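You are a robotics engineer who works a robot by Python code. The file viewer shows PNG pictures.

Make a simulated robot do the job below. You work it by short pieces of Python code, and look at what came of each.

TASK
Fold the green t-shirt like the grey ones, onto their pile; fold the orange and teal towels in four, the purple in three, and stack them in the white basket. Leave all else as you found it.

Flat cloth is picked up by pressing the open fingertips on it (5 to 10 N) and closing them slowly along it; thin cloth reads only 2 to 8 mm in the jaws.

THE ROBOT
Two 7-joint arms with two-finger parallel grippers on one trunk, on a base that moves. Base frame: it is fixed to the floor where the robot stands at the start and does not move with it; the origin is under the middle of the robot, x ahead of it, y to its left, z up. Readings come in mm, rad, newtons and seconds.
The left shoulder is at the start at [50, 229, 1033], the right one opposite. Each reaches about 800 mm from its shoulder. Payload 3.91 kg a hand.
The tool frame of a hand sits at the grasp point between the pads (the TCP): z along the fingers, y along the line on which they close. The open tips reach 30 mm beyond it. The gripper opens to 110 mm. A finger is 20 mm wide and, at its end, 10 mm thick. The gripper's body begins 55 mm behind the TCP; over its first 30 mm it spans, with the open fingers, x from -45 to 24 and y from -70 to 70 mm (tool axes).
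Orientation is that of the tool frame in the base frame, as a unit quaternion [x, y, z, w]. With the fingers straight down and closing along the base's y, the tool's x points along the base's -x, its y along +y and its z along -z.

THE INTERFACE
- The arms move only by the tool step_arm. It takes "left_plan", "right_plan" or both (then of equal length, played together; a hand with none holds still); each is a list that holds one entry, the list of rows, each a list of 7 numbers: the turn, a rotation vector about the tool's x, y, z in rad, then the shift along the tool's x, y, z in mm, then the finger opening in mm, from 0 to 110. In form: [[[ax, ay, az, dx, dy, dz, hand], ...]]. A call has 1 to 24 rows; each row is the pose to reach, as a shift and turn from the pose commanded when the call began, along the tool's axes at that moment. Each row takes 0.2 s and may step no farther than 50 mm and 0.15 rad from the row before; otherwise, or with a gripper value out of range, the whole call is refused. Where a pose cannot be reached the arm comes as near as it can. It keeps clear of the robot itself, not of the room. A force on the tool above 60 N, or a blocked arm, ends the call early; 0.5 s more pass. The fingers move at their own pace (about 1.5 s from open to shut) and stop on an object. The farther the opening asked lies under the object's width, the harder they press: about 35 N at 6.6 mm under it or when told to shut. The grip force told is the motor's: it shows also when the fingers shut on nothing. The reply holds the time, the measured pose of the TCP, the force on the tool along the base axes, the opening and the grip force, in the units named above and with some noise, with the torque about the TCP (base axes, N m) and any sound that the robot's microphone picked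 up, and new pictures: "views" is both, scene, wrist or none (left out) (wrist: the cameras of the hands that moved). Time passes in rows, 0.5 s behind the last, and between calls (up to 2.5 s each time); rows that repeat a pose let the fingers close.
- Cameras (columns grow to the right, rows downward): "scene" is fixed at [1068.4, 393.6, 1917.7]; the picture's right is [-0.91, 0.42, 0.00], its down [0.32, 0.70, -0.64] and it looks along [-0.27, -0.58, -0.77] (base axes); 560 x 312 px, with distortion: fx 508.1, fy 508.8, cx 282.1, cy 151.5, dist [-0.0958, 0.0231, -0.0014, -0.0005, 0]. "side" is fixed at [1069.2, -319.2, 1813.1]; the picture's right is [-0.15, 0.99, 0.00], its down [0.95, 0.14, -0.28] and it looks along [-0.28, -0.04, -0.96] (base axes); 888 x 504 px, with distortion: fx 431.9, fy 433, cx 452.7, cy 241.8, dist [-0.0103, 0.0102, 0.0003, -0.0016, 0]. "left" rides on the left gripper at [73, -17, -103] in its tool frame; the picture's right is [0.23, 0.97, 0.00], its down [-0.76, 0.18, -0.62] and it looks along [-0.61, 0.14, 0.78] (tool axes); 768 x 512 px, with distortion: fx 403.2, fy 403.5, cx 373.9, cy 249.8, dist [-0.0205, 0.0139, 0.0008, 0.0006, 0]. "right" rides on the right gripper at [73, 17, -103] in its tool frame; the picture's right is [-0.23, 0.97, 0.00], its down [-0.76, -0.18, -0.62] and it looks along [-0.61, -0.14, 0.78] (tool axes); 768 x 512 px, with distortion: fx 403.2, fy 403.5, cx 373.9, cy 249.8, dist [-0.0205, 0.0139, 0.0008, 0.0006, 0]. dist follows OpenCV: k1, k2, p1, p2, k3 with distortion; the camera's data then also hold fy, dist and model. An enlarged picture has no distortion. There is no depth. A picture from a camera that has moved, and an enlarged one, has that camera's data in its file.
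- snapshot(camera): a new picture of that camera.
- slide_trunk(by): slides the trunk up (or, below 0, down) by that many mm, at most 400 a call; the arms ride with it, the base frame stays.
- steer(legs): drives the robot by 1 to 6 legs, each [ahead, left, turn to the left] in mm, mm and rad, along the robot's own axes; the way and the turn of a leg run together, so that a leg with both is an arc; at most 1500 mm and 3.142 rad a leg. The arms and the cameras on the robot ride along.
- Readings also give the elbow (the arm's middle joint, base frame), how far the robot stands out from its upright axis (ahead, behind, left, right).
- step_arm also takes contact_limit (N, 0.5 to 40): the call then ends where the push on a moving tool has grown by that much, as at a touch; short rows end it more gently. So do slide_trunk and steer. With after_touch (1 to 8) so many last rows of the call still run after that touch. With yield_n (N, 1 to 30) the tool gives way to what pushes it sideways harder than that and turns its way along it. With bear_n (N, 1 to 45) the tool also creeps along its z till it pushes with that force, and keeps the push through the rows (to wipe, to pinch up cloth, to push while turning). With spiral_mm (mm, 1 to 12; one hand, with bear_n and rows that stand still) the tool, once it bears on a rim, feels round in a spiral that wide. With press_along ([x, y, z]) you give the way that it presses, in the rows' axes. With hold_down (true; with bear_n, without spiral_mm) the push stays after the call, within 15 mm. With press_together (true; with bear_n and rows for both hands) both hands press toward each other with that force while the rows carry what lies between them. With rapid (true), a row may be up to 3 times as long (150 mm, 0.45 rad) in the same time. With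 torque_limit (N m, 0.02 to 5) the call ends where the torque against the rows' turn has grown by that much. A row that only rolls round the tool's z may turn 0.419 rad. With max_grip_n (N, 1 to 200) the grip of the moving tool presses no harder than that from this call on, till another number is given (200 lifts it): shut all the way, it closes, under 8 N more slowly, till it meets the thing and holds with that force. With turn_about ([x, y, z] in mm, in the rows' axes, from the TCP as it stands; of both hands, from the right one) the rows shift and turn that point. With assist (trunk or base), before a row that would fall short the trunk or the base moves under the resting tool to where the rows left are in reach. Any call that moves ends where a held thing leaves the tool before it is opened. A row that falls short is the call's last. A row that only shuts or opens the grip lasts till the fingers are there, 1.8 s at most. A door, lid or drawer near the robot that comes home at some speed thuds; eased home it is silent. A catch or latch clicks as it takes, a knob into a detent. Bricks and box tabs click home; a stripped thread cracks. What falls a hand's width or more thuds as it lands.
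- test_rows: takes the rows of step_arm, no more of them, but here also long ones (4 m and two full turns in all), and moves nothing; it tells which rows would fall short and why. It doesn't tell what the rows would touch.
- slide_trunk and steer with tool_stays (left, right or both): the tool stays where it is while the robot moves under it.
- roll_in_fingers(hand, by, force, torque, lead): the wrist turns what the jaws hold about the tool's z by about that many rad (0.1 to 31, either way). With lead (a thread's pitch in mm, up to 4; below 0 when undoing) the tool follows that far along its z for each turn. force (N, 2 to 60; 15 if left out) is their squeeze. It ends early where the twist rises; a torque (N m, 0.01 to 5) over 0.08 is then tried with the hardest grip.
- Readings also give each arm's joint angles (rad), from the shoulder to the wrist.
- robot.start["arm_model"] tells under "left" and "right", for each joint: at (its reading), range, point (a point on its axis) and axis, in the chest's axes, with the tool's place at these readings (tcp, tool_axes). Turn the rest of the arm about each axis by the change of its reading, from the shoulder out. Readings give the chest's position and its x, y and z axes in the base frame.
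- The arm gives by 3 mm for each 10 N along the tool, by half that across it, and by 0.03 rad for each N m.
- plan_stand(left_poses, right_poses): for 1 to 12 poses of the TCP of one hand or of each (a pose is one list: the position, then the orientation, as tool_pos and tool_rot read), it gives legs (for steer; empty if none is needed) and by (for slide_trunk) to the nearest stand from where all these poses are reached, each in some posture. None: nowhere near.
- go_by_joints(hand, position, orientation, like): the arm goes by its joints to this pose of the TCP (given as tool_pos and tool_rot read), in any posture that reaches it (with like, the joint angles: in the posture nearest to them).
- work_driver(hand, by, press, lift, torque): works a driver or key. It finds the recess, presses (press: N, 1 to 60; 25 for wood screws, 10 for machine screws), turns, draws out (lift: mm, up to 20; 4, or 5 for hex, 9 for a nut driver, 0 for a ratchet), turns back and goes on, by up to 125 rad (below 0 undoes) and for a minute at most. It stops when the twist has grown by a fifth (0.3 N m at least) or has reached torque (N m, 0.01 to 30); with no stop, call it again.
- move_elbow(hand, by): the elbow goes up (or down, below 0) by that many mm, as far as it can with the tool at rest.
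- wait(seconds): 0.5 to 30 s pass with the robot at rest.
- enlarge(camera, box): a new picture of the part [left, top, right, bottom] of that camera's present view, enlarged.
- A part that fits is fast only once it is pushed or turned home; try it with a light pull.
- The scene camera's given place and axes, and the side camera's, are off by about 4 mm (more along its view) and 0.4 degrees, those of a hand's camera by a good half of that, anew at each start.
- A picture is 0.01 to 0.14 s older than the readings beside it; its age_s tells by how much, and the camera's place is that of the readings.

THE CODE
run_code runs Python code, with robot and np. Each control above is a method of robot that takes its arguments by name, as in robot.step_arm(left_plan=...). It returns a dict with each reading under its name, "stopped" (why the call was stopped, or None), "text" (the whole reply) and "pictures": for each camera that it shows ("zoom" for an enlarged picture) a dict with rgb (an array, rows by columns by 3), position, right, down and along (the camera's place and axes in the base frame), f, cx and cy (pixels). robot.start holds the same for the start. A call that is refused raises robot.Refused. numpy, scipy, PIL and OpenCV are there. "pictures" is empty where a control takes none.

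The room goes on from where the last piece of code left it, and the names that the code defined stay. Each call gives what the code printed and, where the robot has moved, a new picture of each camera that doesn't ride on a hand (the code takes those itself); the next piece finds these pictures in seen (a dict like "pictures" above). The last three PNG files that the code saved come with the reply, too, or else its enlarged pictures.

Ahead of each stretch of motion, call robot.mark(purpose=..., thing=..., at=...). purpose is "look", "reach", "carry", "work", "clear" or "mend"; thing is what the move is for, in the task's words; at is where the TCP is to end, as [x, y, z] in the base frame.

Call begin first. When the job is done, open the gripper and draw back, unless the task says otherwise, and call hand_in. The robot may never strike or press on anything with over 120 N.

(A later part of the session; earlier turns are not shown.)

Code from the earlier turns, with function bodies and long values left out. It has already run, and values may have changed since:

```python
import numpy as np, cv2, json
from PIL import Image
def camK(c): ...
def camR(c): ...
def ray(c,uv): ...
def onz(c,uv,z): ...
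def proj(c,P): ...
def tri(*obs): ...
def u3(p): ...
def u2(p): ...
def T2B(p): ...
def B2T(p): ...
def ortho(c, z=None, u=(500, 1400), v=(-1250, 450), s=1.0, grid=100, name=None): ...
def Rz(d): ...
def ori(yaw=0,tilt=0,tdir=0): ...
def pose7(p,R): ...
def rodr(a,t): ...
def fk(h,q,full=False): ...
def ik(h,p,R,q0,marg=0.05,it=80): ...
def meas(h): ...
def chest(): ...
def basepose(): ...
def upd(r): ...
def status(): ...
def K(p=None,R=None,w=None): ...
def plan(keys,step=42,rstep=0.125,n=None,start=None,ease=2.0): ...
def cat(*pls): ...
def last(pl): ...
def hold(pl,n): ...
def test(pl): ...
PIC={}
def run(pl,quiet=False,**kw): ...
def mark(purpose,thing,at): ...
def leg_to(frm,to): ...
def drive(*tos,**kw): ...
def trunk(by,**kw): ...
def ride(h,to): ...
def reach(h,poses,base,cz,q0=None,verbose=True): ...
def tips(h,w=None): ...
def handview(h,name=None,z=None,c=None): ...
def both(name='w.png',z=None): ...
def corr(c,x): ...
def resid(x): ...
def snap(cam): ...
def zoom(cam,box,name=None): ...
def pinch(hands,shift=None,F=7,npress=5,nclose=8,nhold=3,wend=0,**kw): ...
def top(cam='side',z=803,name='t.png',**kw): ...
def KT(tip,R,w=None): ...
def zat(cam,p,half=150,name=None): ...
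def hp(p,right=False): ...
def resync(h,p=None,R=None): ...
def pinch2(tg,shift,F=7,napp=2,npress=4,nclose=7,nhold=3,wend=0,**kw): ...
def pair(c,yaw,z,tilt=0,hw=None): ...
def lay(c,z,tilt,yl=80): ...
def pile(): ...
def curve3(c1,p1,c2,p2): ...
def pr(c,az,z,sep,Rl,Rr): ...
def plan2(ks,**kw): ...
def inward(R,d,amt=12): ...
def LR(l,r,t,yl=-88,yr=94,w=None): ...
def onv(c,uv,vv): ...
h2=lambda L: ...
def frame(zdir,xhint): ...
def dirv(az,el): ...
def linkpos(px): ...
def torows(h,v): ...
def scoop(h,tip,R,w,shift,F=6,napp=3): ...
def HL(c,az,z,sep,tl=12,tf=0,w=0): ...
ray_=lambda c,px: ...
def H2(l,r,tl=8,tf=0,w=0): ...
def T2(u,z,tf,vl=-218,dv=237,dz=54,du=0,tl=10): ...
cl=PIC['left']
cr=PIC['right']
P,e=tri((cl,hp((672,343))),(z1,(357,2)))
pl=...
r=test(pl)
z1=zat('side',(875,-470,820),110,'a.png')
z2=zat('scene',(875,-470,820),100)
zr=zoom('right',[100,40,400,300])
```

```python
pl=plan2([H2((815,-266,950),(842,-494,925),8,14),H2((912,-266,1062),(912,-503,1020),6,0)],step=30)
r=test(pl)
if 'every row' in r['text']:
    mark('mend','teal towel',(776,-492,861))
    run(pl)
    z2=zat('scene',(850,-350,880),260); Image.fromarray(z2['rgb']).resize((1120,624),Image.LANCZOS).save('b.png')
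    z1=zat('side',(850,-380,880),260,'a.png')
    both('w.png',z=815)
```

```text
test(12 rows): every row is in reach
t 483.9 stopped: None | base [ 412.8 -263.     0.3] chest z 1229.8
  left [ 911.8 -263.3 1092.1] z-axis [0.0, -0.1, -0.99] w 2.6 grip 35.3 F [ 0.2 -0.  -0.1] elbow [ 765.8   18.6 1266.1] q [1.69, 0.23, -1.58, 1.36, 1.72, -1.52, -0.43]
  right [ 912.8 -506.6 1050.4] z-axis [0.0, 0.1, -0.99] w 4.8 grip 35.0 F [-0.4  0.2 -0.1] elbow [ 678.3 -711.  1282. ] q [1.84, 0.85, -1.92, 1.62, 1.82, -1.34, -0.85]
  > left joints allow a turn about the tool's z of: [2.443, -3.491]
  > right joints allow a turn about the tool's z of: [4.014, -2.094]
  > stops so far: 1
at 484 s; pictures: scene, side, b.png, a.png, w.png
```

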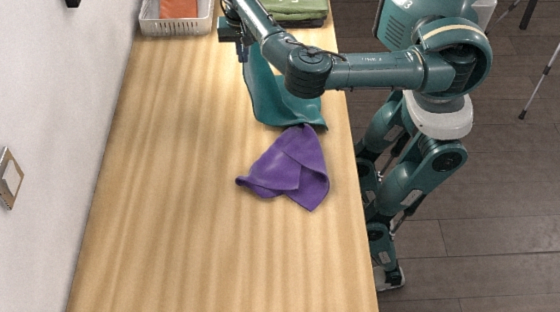

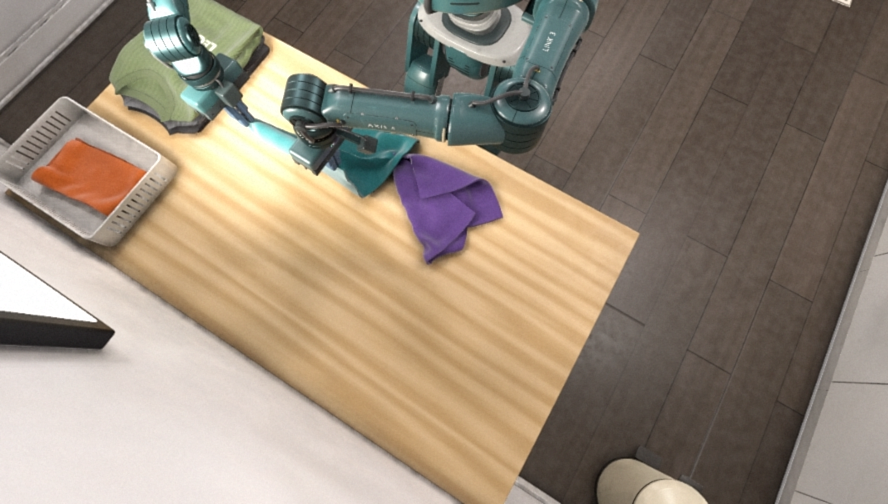

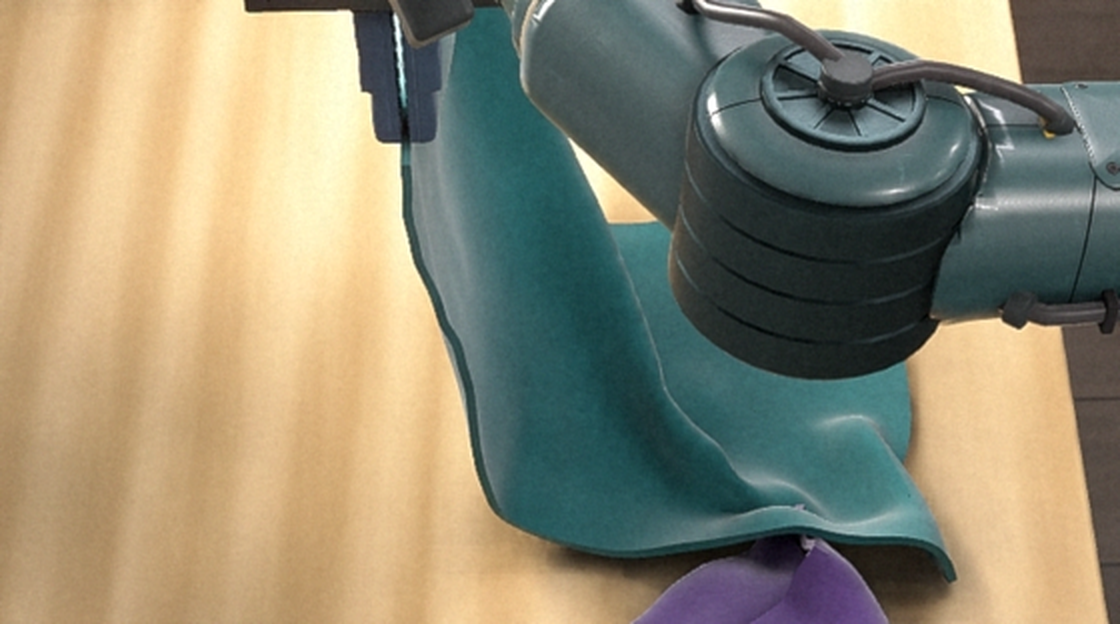

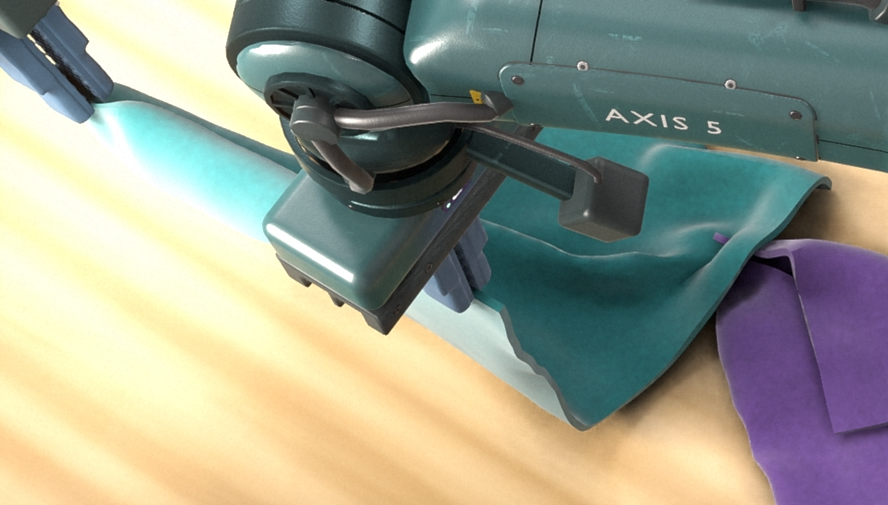

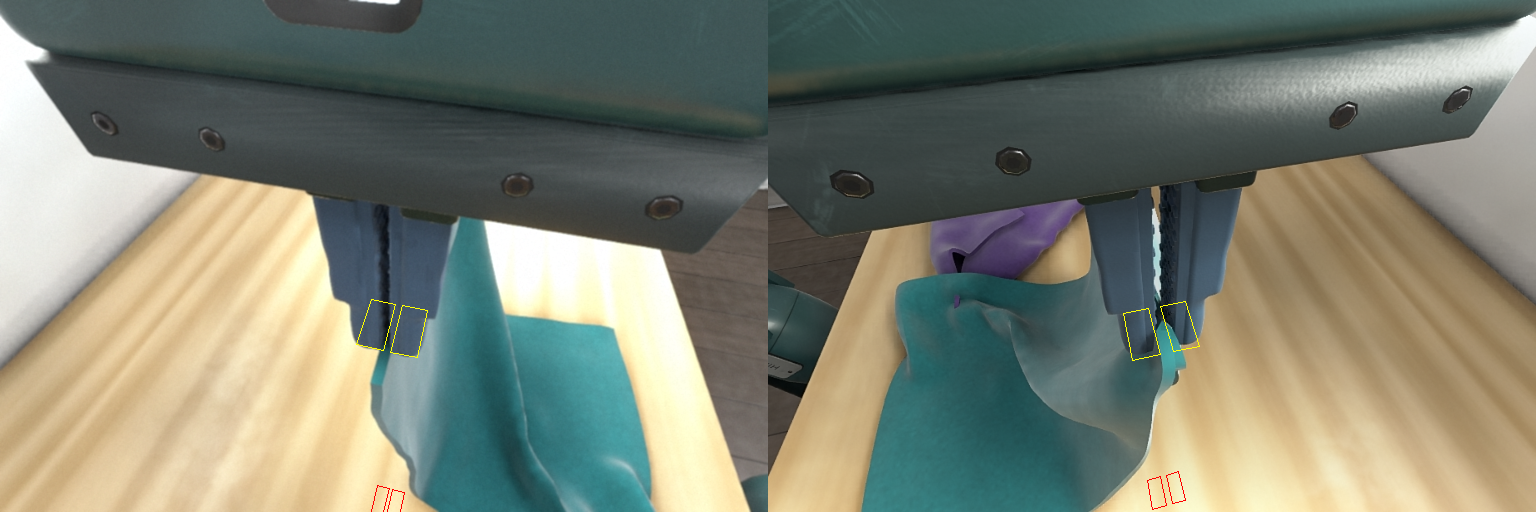

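```python
pl=plan2([H2((995,-263,975),(985,-508,935),5,12),H2((1072,-262,885),(1048,-508,868),4,23)],step=28)
r=test(pl)
if 'every row' in r['text']:
    run(pl)
    z2=zat('scene',(880,-350,830),300); Image.fromarray(z2['rgb']).resize((1120,624),Image.LANCZOS).save('b.png')
    z1=zat('side',(880,-380,830),330,'a.png')
    both('w.png',z=815)
```

```text
test(11 rows): every row is in reach
t 486.9 stopped: None | base [ 412.7 -263.1    0.3] chest z 1228.6
  left [1060.1 -258.4  912.3] z-axis [0.39, -0.06, -0.92] w 2.6 grip 34.9 F [-0.  -0.4  0. ] elbow [ 764.7  -59.8 1166.9] q [1.38, -0.03, -1.77, 0.73, 1.32, -0.98, -0.7]
  right [1036.8 -511.3  896.4] z-axis [0.39, 0.07, -0.92] w 4.8 grip 35.4 F [-0.4  0.7  0.2] elbow [ 726.  -656.5 1200.9] q [1.5, 0.62, -1.99, 1.21, 1.46, -0.76, -0.87]
  > left joints allow a turn about the tool's z of: [2.269, -3.84]
  > right joints allow a turn about the tool's z of: [3.84, -2.094]
  > stops so far: 1
at 487 s; pictures: scene, side, b.png, a.png, w.png
```

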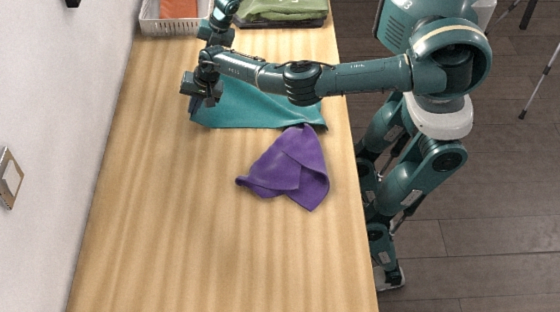

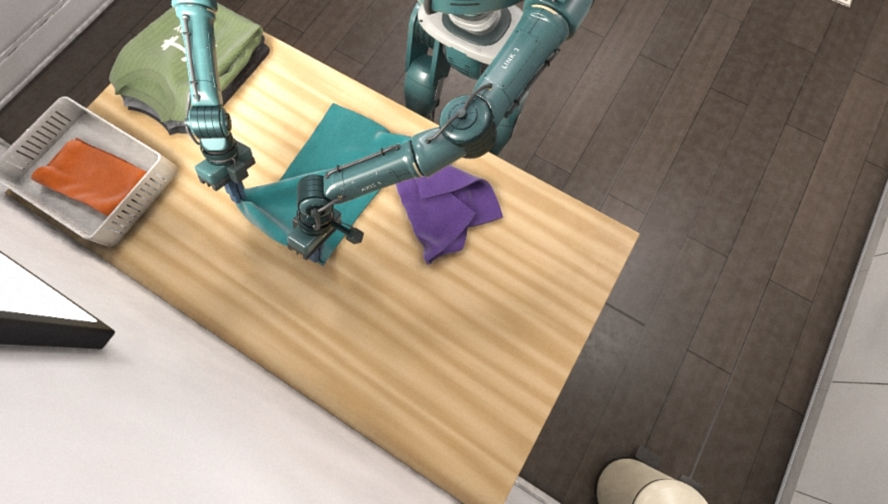

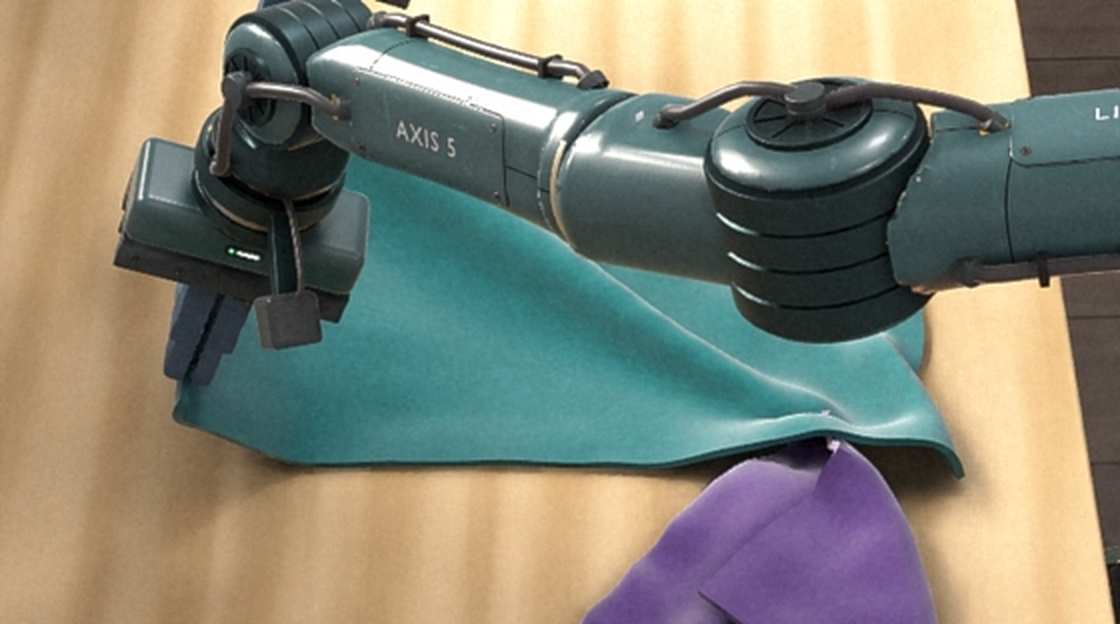

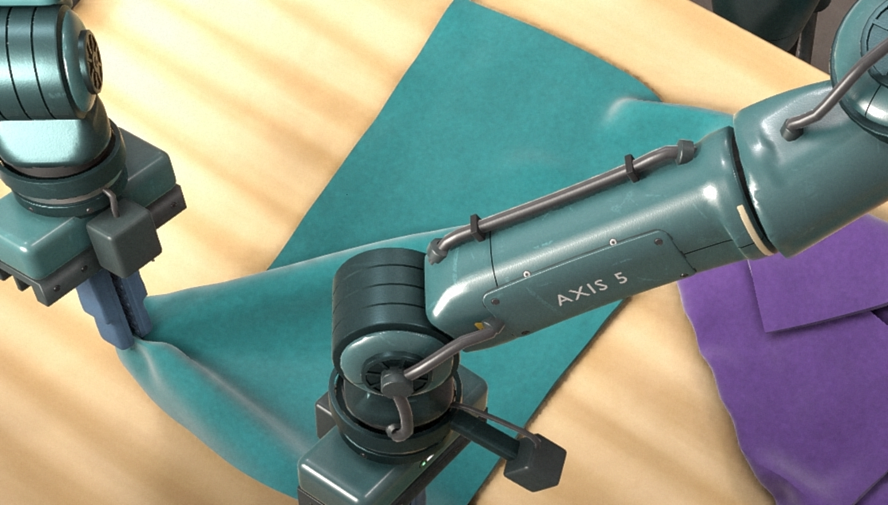

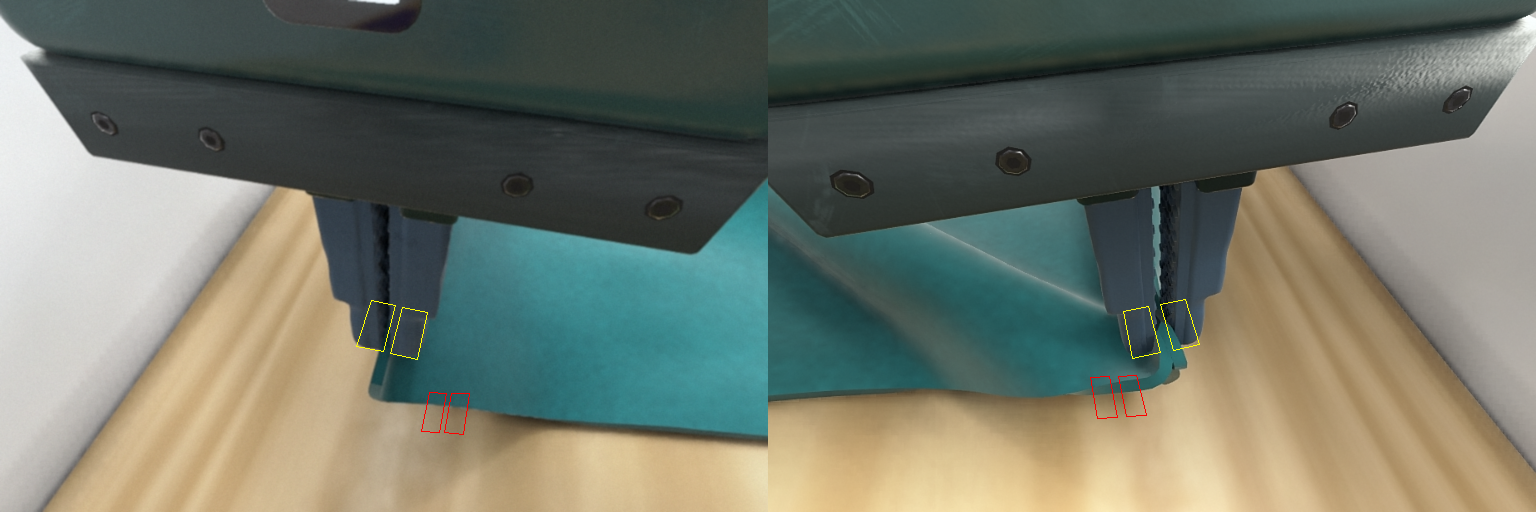

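```python
pl=plan2([H2((1115,-256,876),(1088,-500,856),3,34)],step=16,ease=1.5)
r=test(pl)
if 'every row' in r['text']:
    run(pl)
    z2=zat('scene',(880,-350,830),300); Image.fromarray(z2['rgb']).resize((1120,624),Image.LANCZOS).save('b.png')
    z1=zat('side',(880,-380,830),330,'a.png')
    both('w.png',z=815)
```

```text
test(5 rows): every row is in reach
t 488.9 stopped: None | base [ 412.6 -262.9    0.3] chest z 1229.3
  left [1098.7 -252.8  901.5] z-axis [0.56, -0.05, -0.83] w 2.6 grip 35.0 F [ 0.5 -0.4 -0.3] elbow [ 758.7  -79.7 1151.9] q [1.33, -0.09, -1.82, 0.58, 1.17, -0.79, -0.65]
  right [1071.8 -502.6  881.4] z-axis [0.56, 0.06, -0.83] w 4.8 grip 34.7 F [-0.7  0.3  0.2] elbow [ 735.6 -637.3 1186. ] q [1.45, 0.55, -2.04, 1.13, 1.21, -0.56, -0.66]
  > left joints allow a turn about the tool's z of: [2.269, -3.84]
  > right joints allow a turn about the tool's z of: [5.061, -2.443]
  > stops so far: 1
at 489 s; pictures: scene, side, b.png, a.png, w.png
```

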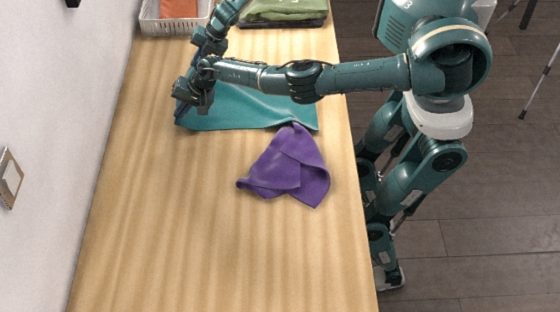

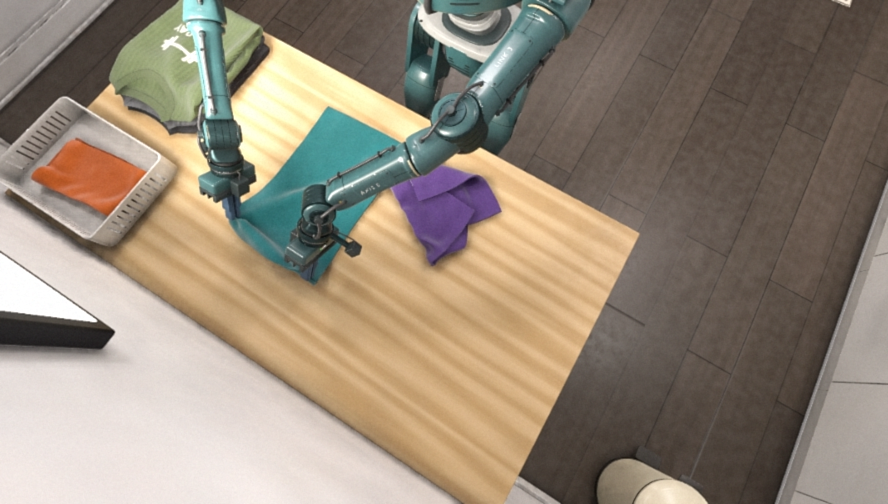

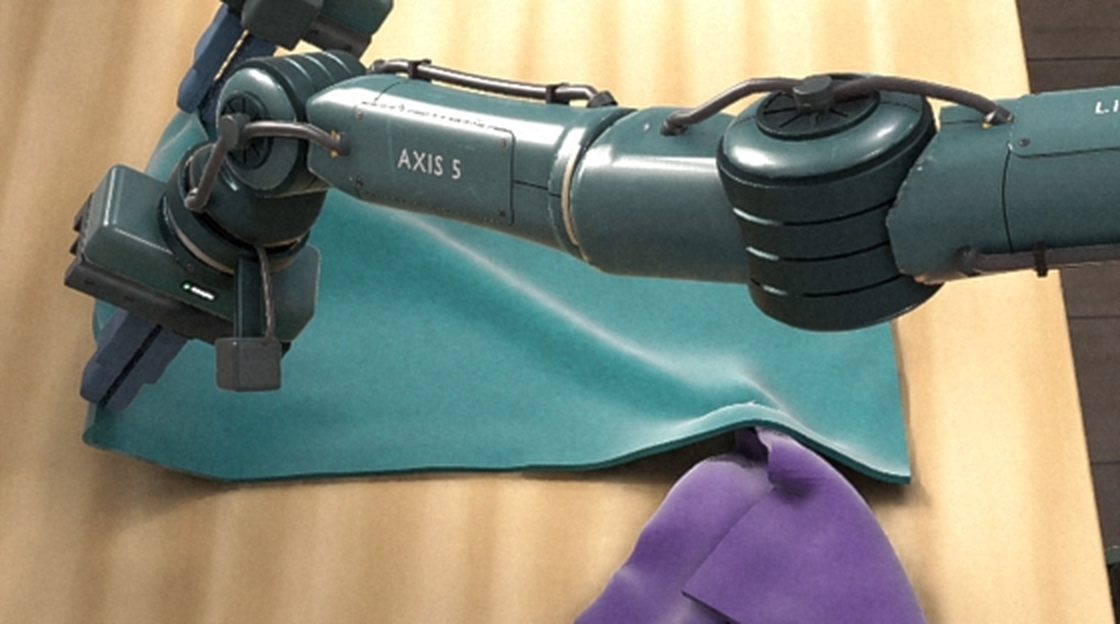

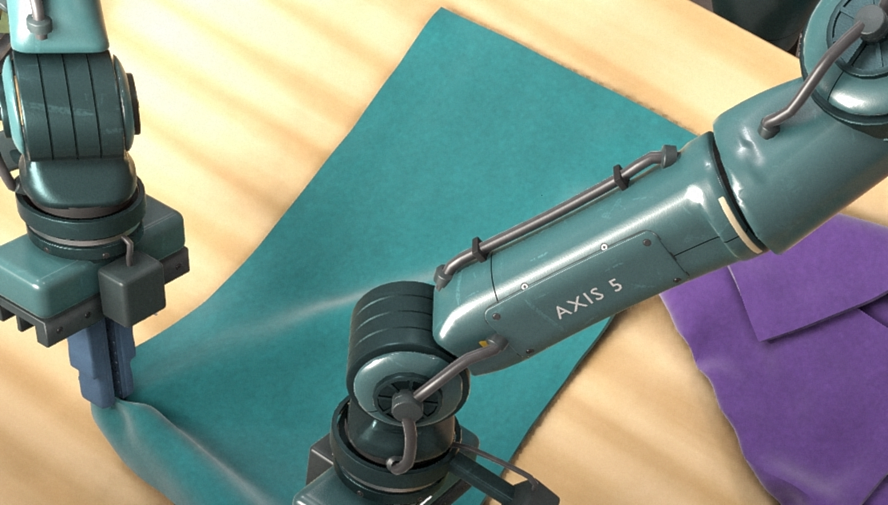

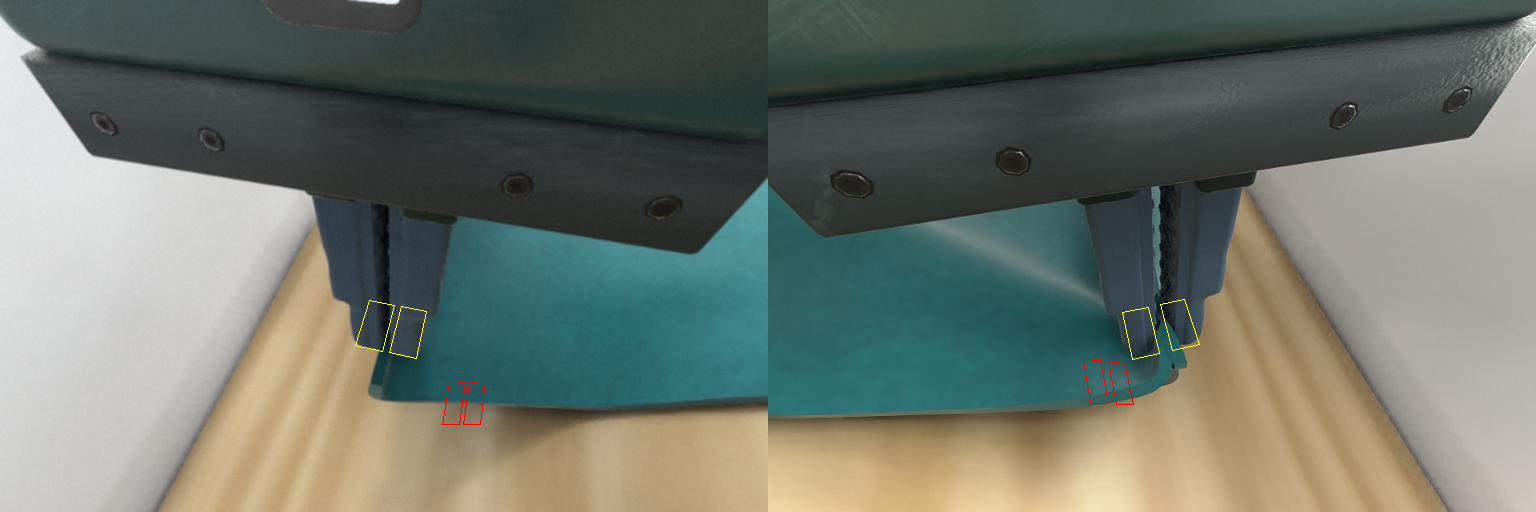

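```python
A_=B2T(onz(z1,(442,8),805)); B_=B2T(onz(z2,np.array((910,480))/2,805)); print('A',A_,"B'",B_)
print('right edge',[np.round(B2T(onz(z1,p,806))).tolist() for p in [(350,130),(280,217)]],'left edge',[np.round(B2T(onz(z2,np.array(p)/2,805))).tolist() for p in [(590,466),(420,470),(250,480)]])
ul=B_[0]+14+14; ur=A_[0]+62+14
pl=plan2([H2((1070,-256,890),(1052,-500,874),4,30),H2((900,-257,896),(915,-498,878),5,26),H2((ul+40,-260,872),(ur+35,-496,850),5,26),H2((ul,-261,852),(ur,-495,834),5,26)],step=28)
r=test(pl)
if 'every row' in r['text']:
    mark('work','teal towel',(ul,-261,876))
    run(pl)
    z2=zat('scene',(820,-330,830),260); Image.fromarray(z2['rgb']).resize((1120,624),Image.LANCZOS).save('b.png')
    z1=zat('side',(820,-350,830),300); ortho(z1,z=815,u=(620,1000),v=(-600,-100),s=2,grid=50,name='t.png')
    both('w.png',z=815)
```

```text
A [ 709.6 -512.7  805. ] B' [ 699.6 -245.1  805. ]
right edge [[830.0, -510.0, 806.0], [914.0, -511.0, 806.0]] left edge [[867.0, -261.0, 805.0], [956.0, -261.0, 805.0], [1045.0, -257.0, 805.0]]
test(17 rows): every row is in reach
t 493.1 stopped: None | base [ 412.7 -263.     0.3] chest z 1229.4
  left [ 714.4 -259.4  879.4] z-axis [0.44, -0.08, -0.9] w 2.6 grip 34.7 F [ 0.3 -0.1 -0.2] elbow [ 755.8   13.3 1142. ] q [1.31, 0.21, -2.05, 2.15, 0.61, -1.46, 0.58]
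  right [ 772.9 -499.1  861.6] z-axis [0.44, 0.08, -0.89] w 4.8 grip 35.6 F [-0.1  0.1  0.1] elbow [ 613.5 -760.9 1187. ] q [1.36, 1.11, -2.15, 2.24, 0.42, -0.93, 0.03]
  > left joints allow a turn about the tool's z of: [4.363, -3.491]
  > right joints allow a turn about the tool's z of: [3.316, -3.316]
  > stops so far: 1
at 493 s; pictures: scene, side, b.png, t.png, w.png
```

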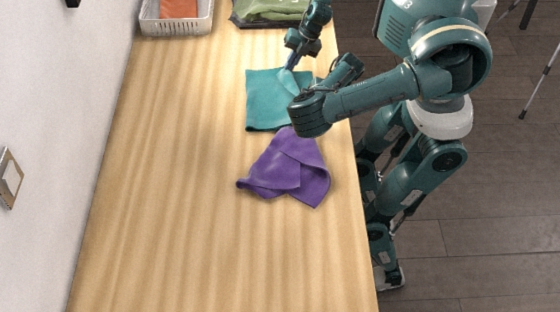

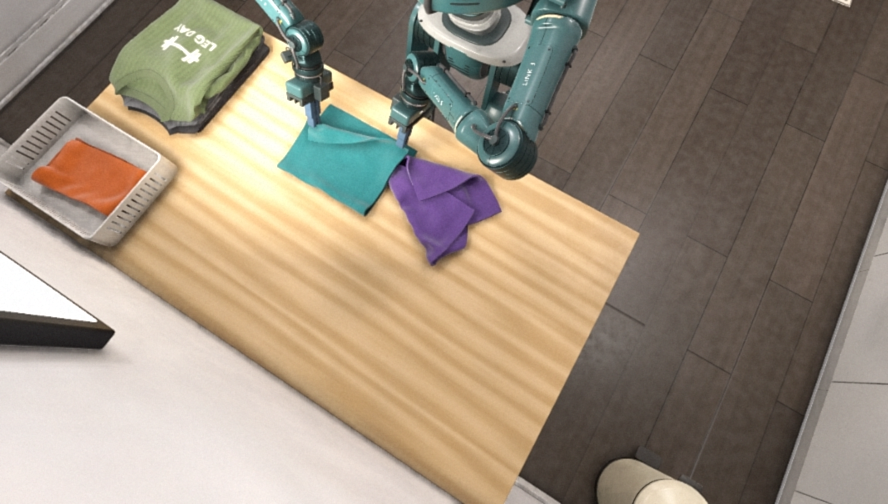

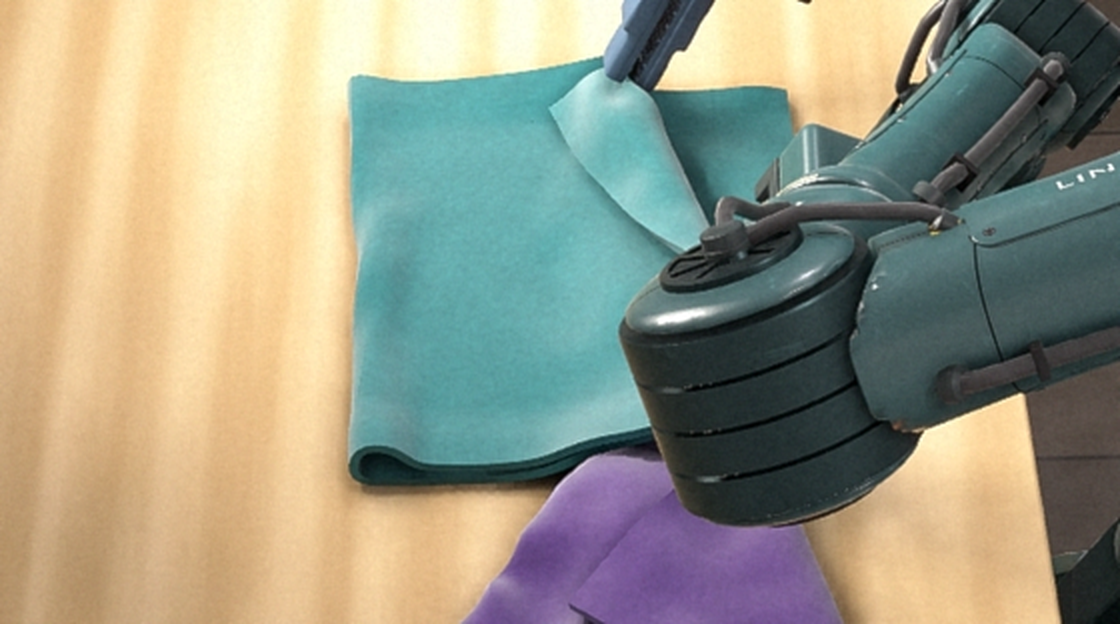

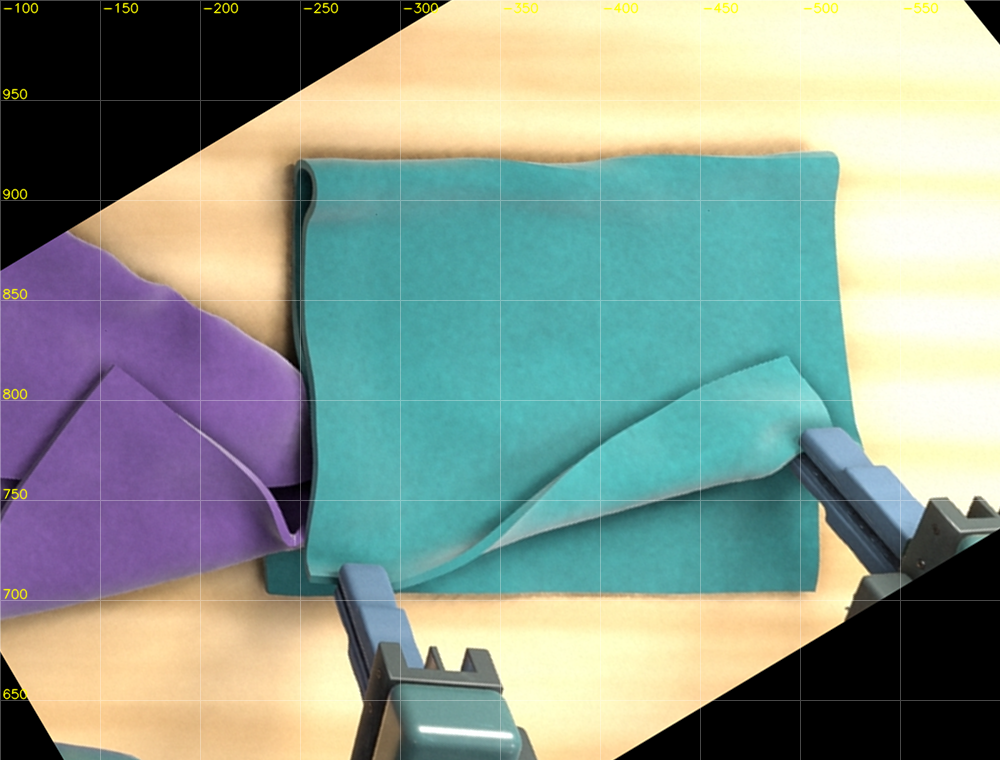

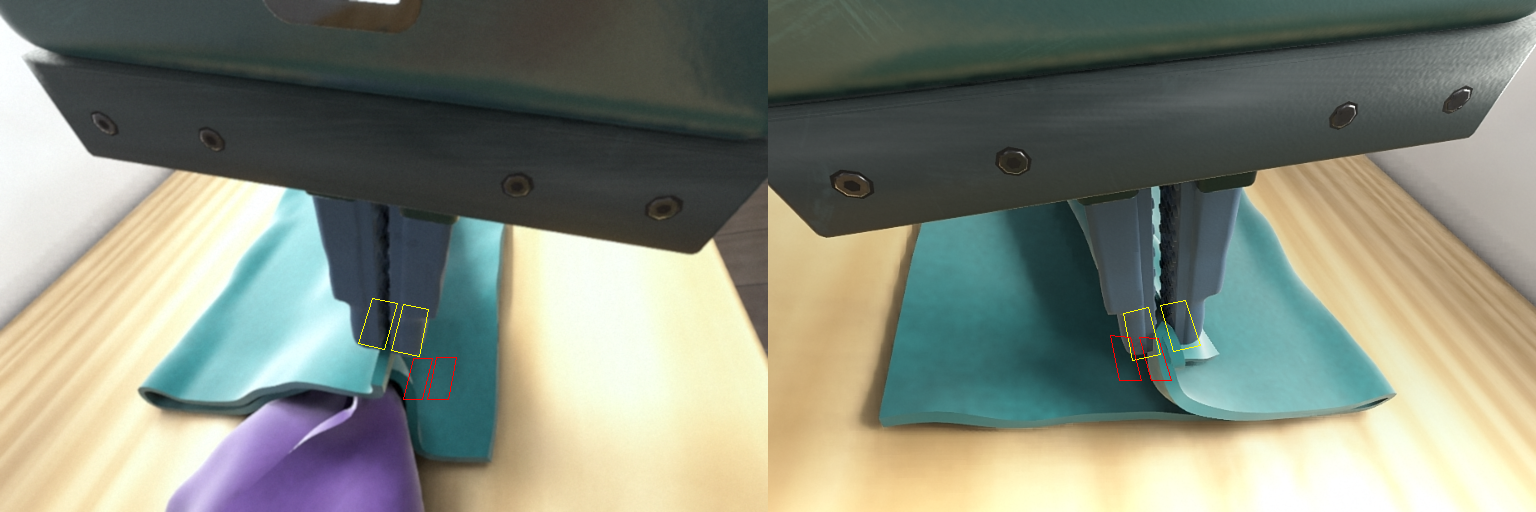

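```python
pl=plan2([H2((717,-258,843),(774,-494,828),5,26,0)],step=10,ease=1)
pl2=plan2([H2((714,-258,844),(772,-494,830),5,24,24),H2((706,-268,862),(752,-492,850),5,16,44),H2((703,-296,872),(712,-486,868),5,8,44)],start=last(pl),step=22,ease=1)
pl=cat(pl,pl2); print([round(x[2]) for x in pl['left']])
r=test(pl)
if 'every row' in r['text']:
    run(pl)
    robot.wait(seconds=0.5)
    z2=zat('scene',(820,-330,830),260); Image.fromarray(z2['rgb']).resize((1120,624),Image.LANCZOS).save('b.png')
    z1=zat('side',(820,-350,830),300); ortho(z1,z=812,u=(620,1000),v=(-600,-100),s=2,grid=50,name='t.png')
    both('w.png',z=812)
```

```text
[0, 0, 0, 7, 22, 37, 44, 44, 44]
test(9 rows): every row is in reach
t 495.5 stopped: None | base [ 412.7 -263.     0.3] chest z 1229.6
  left [ 698.9 -294.   901.6] z-axis [0.14, -0.09, -0.99] w 43.5 grip 0.1 F [-0.   0.3  0.1] elbow [ 760.     3.4 1153. ] q [1.34, 0.18, -1.88, 2.05, 1.04, -1.35, 0.4]
  right [ 708.  -489.8  899. ] z-axis [0.14, 0.09, -0.99] w 43.9 grip 0.1 F [-0.2 -0.6  0.4] elbow [ 600.9 -770.2 1207.1] q [1.48, 1.17, -2.11, 2.39, 0.93, -1.08, -0.18]
  > left joints allow a turn about the tool's z of: [3.84, -3.316]
  > right joints allow a turn about the tool's z of: [3.316, -2.967]
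  > stops so far: 1
at 496 s; pictures: scene, side, b.png, t.png, w.png
```

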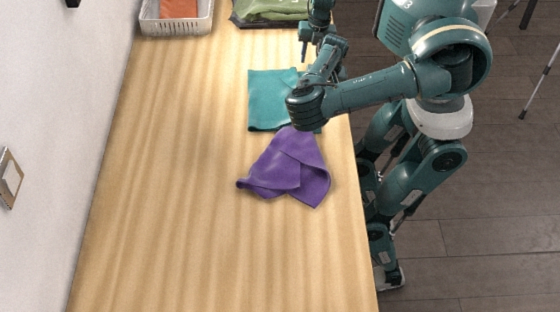

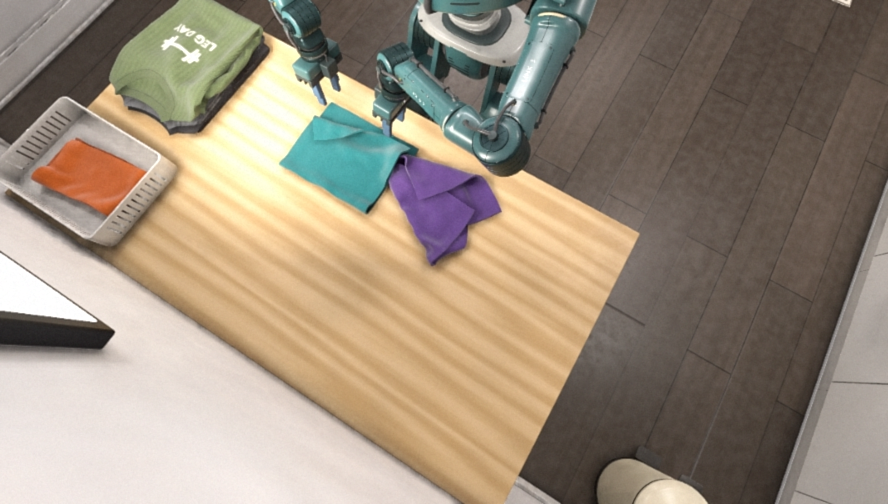

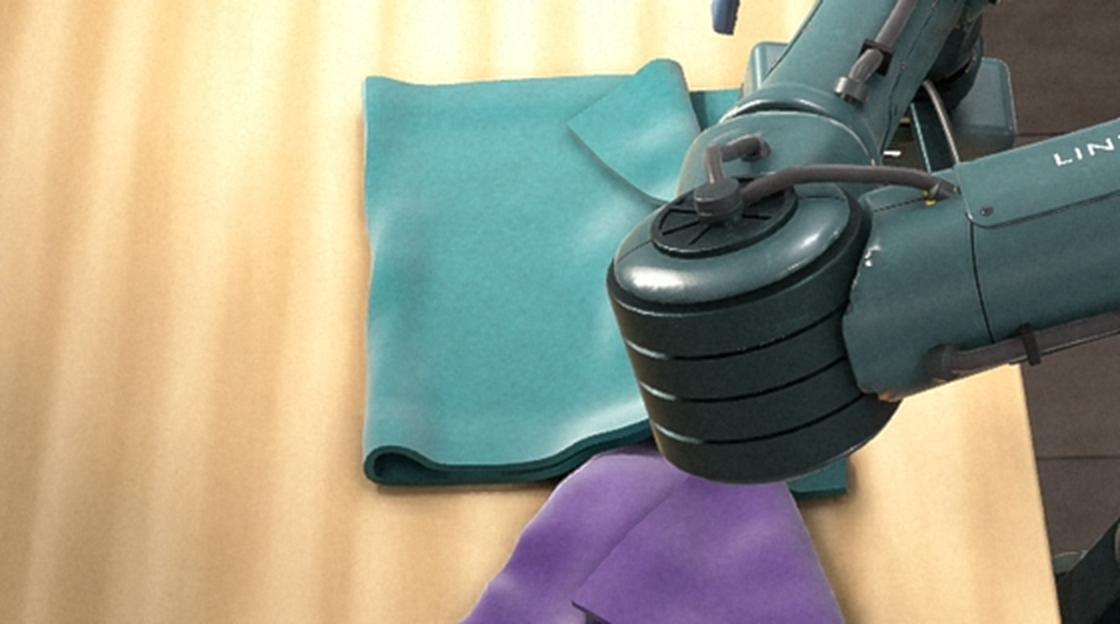

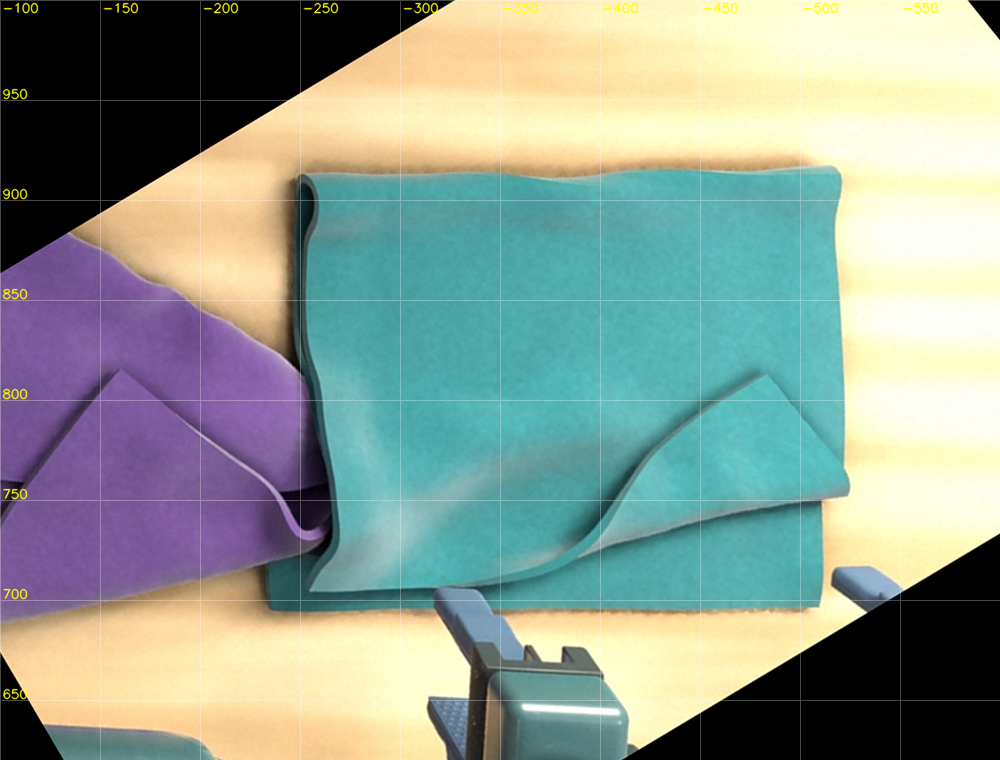

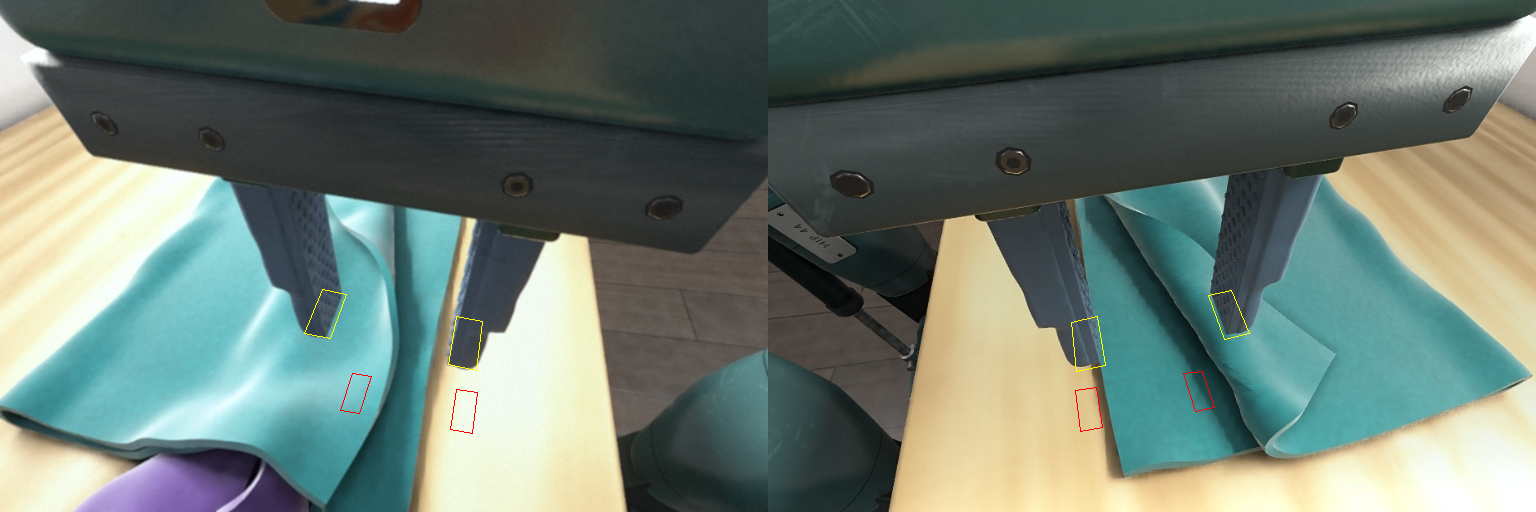

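```python
cr=PIC['right']
P,e=tri((cr,hp((1335,355),True)),(z2,np.array((568,126))/2)); print('D',B2T(P),e)
curve3(z2,np.array([(585,150),(610,178),(640,197)])/2,cr,[hp(p,True) for p in [(1335,355),(1300,332),(1262,298),(1215,258),(1160,220),(1120,195)]])
P,e=tri((cr,hp((1527,376),True)),(z2,np.array((366,80))/2)); print('fold end',B2T(P),e)
P,e=tri((cr,hp((1125,476),True)),(z1,proj(z1,T2B(np.array([696.5,-510,812.]))))); print('A',B2T(P),e)
```

```text
D [ 815.1 -481.4  814.5] [3.4, 3.4]
[292.5  75. ] [ 804.5 -460.7  814.2] [0.1, 0.1]
[305.  89.] [ 792.8 -437.9  815.9] [0.0, 0.0]
[320.   98.5] [ 778.8 -418.8  820.4] [0.1, 0.1]
fold end [ 914.8 -514.1  819.6] [2.6, 2.6]
A [ 695.7 -515.6  804.9] [2.4, 2.4]
at 496 s; pictures: none, as the robot has not moved
```

```python
import inspect
status()
```

```text
t 495.5 stopped: None | base [ 412.7 -263.     0.3] chest z 1229.6
  left [ 698.9 -294.   901.6] z-axis [0.14, -0.09, -0.99] w 43.5 grip 0.1 F [-0.   0.3  0.1] elbow [ 760.     3.4 1153. ] q [1.34, 0.18, -1.88, 2.05, 1.04, -1.35, 0.4]
  right [ 708.  -489.8  899. ] z-axis [0.14, 0.09, -0.99] w 43.9 grip 0.1 F [-0.2 -0.6  0.4] elbow [ 600.9 -770.2 1207.1] q [1.48, 1.17, -2.11, 2.39, 0.93, -1.08, -0.18]
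  > left joints allow a turn about the tool's z of: [3.84, -3.316]
  > right joints allow a turn about the tool's z of: [3.316, -2.967]
  > stops so far: 1
at 496 s; pictures: none, as the robot has not moved
```

```python
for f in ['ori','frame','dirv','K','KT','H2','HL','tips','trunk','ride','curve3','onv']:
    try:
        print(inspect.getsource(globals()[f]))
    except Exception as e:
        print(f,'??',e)
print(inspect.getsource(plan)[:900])
c=zat('side',(800,-250,810),half=380,name='z.png')
ortho(c,z=810,u=(600,1020),v=(-600,120),s=1.6,grid=50,name='t.png')
both('w.png')
```

```text
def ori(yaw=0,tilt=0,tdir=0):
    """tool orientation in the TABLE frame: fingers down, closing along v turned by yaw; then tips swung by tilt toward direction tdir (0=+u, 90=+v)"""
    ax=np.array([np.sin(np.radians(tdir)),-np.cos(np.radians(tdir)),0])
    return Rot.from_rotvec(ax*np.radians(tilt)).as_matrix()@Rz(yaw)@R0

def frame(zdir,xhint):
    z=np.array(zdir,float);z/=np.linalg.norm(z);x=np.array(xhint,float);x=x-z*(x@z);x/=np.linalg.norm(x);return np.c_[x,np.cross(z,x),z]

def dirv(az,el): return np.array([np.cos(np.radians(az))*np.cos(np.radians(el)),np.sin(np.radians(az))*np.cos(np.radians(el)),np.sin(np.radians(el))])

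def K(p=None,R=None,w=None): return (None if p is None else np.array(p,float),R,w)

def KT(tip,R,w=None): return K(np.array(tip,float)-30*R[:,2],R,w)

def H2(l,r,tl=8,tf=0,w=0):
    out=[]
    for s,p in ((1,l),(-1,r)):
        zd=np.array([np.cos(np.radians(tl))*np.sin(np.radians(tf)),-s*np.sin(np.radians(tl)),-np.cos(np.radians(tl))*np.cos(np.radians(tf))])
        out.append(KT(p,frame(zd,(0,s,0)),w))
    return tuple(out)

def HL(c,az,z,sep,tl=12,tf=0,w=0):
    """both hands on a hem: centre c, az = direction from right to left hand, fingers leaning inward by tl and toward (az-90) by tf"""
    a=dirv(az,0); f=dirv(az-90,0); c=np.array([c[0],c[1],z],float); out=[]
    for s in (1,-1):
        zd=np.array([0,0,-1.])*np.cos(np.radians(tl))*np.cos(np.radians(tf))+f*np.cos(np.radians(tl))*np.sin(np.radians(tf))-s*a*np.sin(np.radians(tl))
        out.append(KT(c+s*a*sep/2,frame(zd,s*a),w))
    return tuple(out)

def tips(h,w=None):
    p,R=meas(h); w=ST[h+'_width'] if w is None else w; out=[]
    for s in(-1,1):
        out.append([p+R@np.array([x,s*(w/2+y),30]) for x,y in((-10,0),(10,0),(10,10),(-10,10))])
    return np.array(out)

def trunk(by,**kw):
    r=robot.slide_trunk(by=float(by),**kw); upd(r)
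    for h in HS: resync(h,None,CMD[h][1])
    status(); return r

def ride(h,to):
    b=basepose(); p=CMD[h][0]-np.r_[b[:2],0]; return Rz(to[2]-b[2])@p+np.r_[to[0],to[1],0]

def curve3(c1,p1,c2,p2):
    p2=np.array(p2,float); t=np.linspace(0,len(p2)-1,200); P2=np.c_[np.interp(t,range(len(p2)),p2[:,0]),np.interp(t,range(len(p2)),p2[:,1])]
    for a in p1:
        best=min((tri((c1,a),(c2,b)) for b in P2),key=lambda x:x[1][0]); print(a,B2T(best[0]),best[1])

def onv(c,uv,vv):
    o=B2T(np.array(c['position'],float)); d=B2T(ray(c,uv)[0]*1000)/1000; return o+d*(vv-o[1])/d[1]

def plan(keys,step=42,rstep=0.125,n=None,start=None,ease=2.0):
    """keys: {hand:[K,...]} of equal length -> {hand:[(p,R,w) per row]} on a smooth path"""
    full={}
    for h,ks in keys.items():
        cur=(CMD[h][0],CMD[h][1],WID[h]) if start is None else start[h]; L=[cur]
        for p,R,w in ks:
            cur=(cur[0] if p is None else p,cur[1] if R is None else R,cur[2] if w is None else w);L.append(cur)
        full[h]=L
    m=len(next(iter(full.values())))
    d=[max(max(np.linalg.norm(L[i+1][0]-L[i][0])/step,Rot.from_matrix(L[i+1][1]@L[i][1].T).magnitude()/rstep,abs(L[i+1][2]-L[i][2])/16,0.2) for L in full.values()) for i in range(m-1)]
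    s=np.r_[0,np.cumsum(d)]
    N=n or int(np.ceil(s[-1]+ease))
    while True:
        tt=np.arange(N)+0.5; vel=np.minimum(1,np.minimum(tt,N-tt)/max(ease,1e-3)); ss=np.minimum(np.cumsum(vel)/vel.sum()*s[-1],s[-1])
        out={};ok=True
at 496 s; pictures: z.png, t.png, w.png
```

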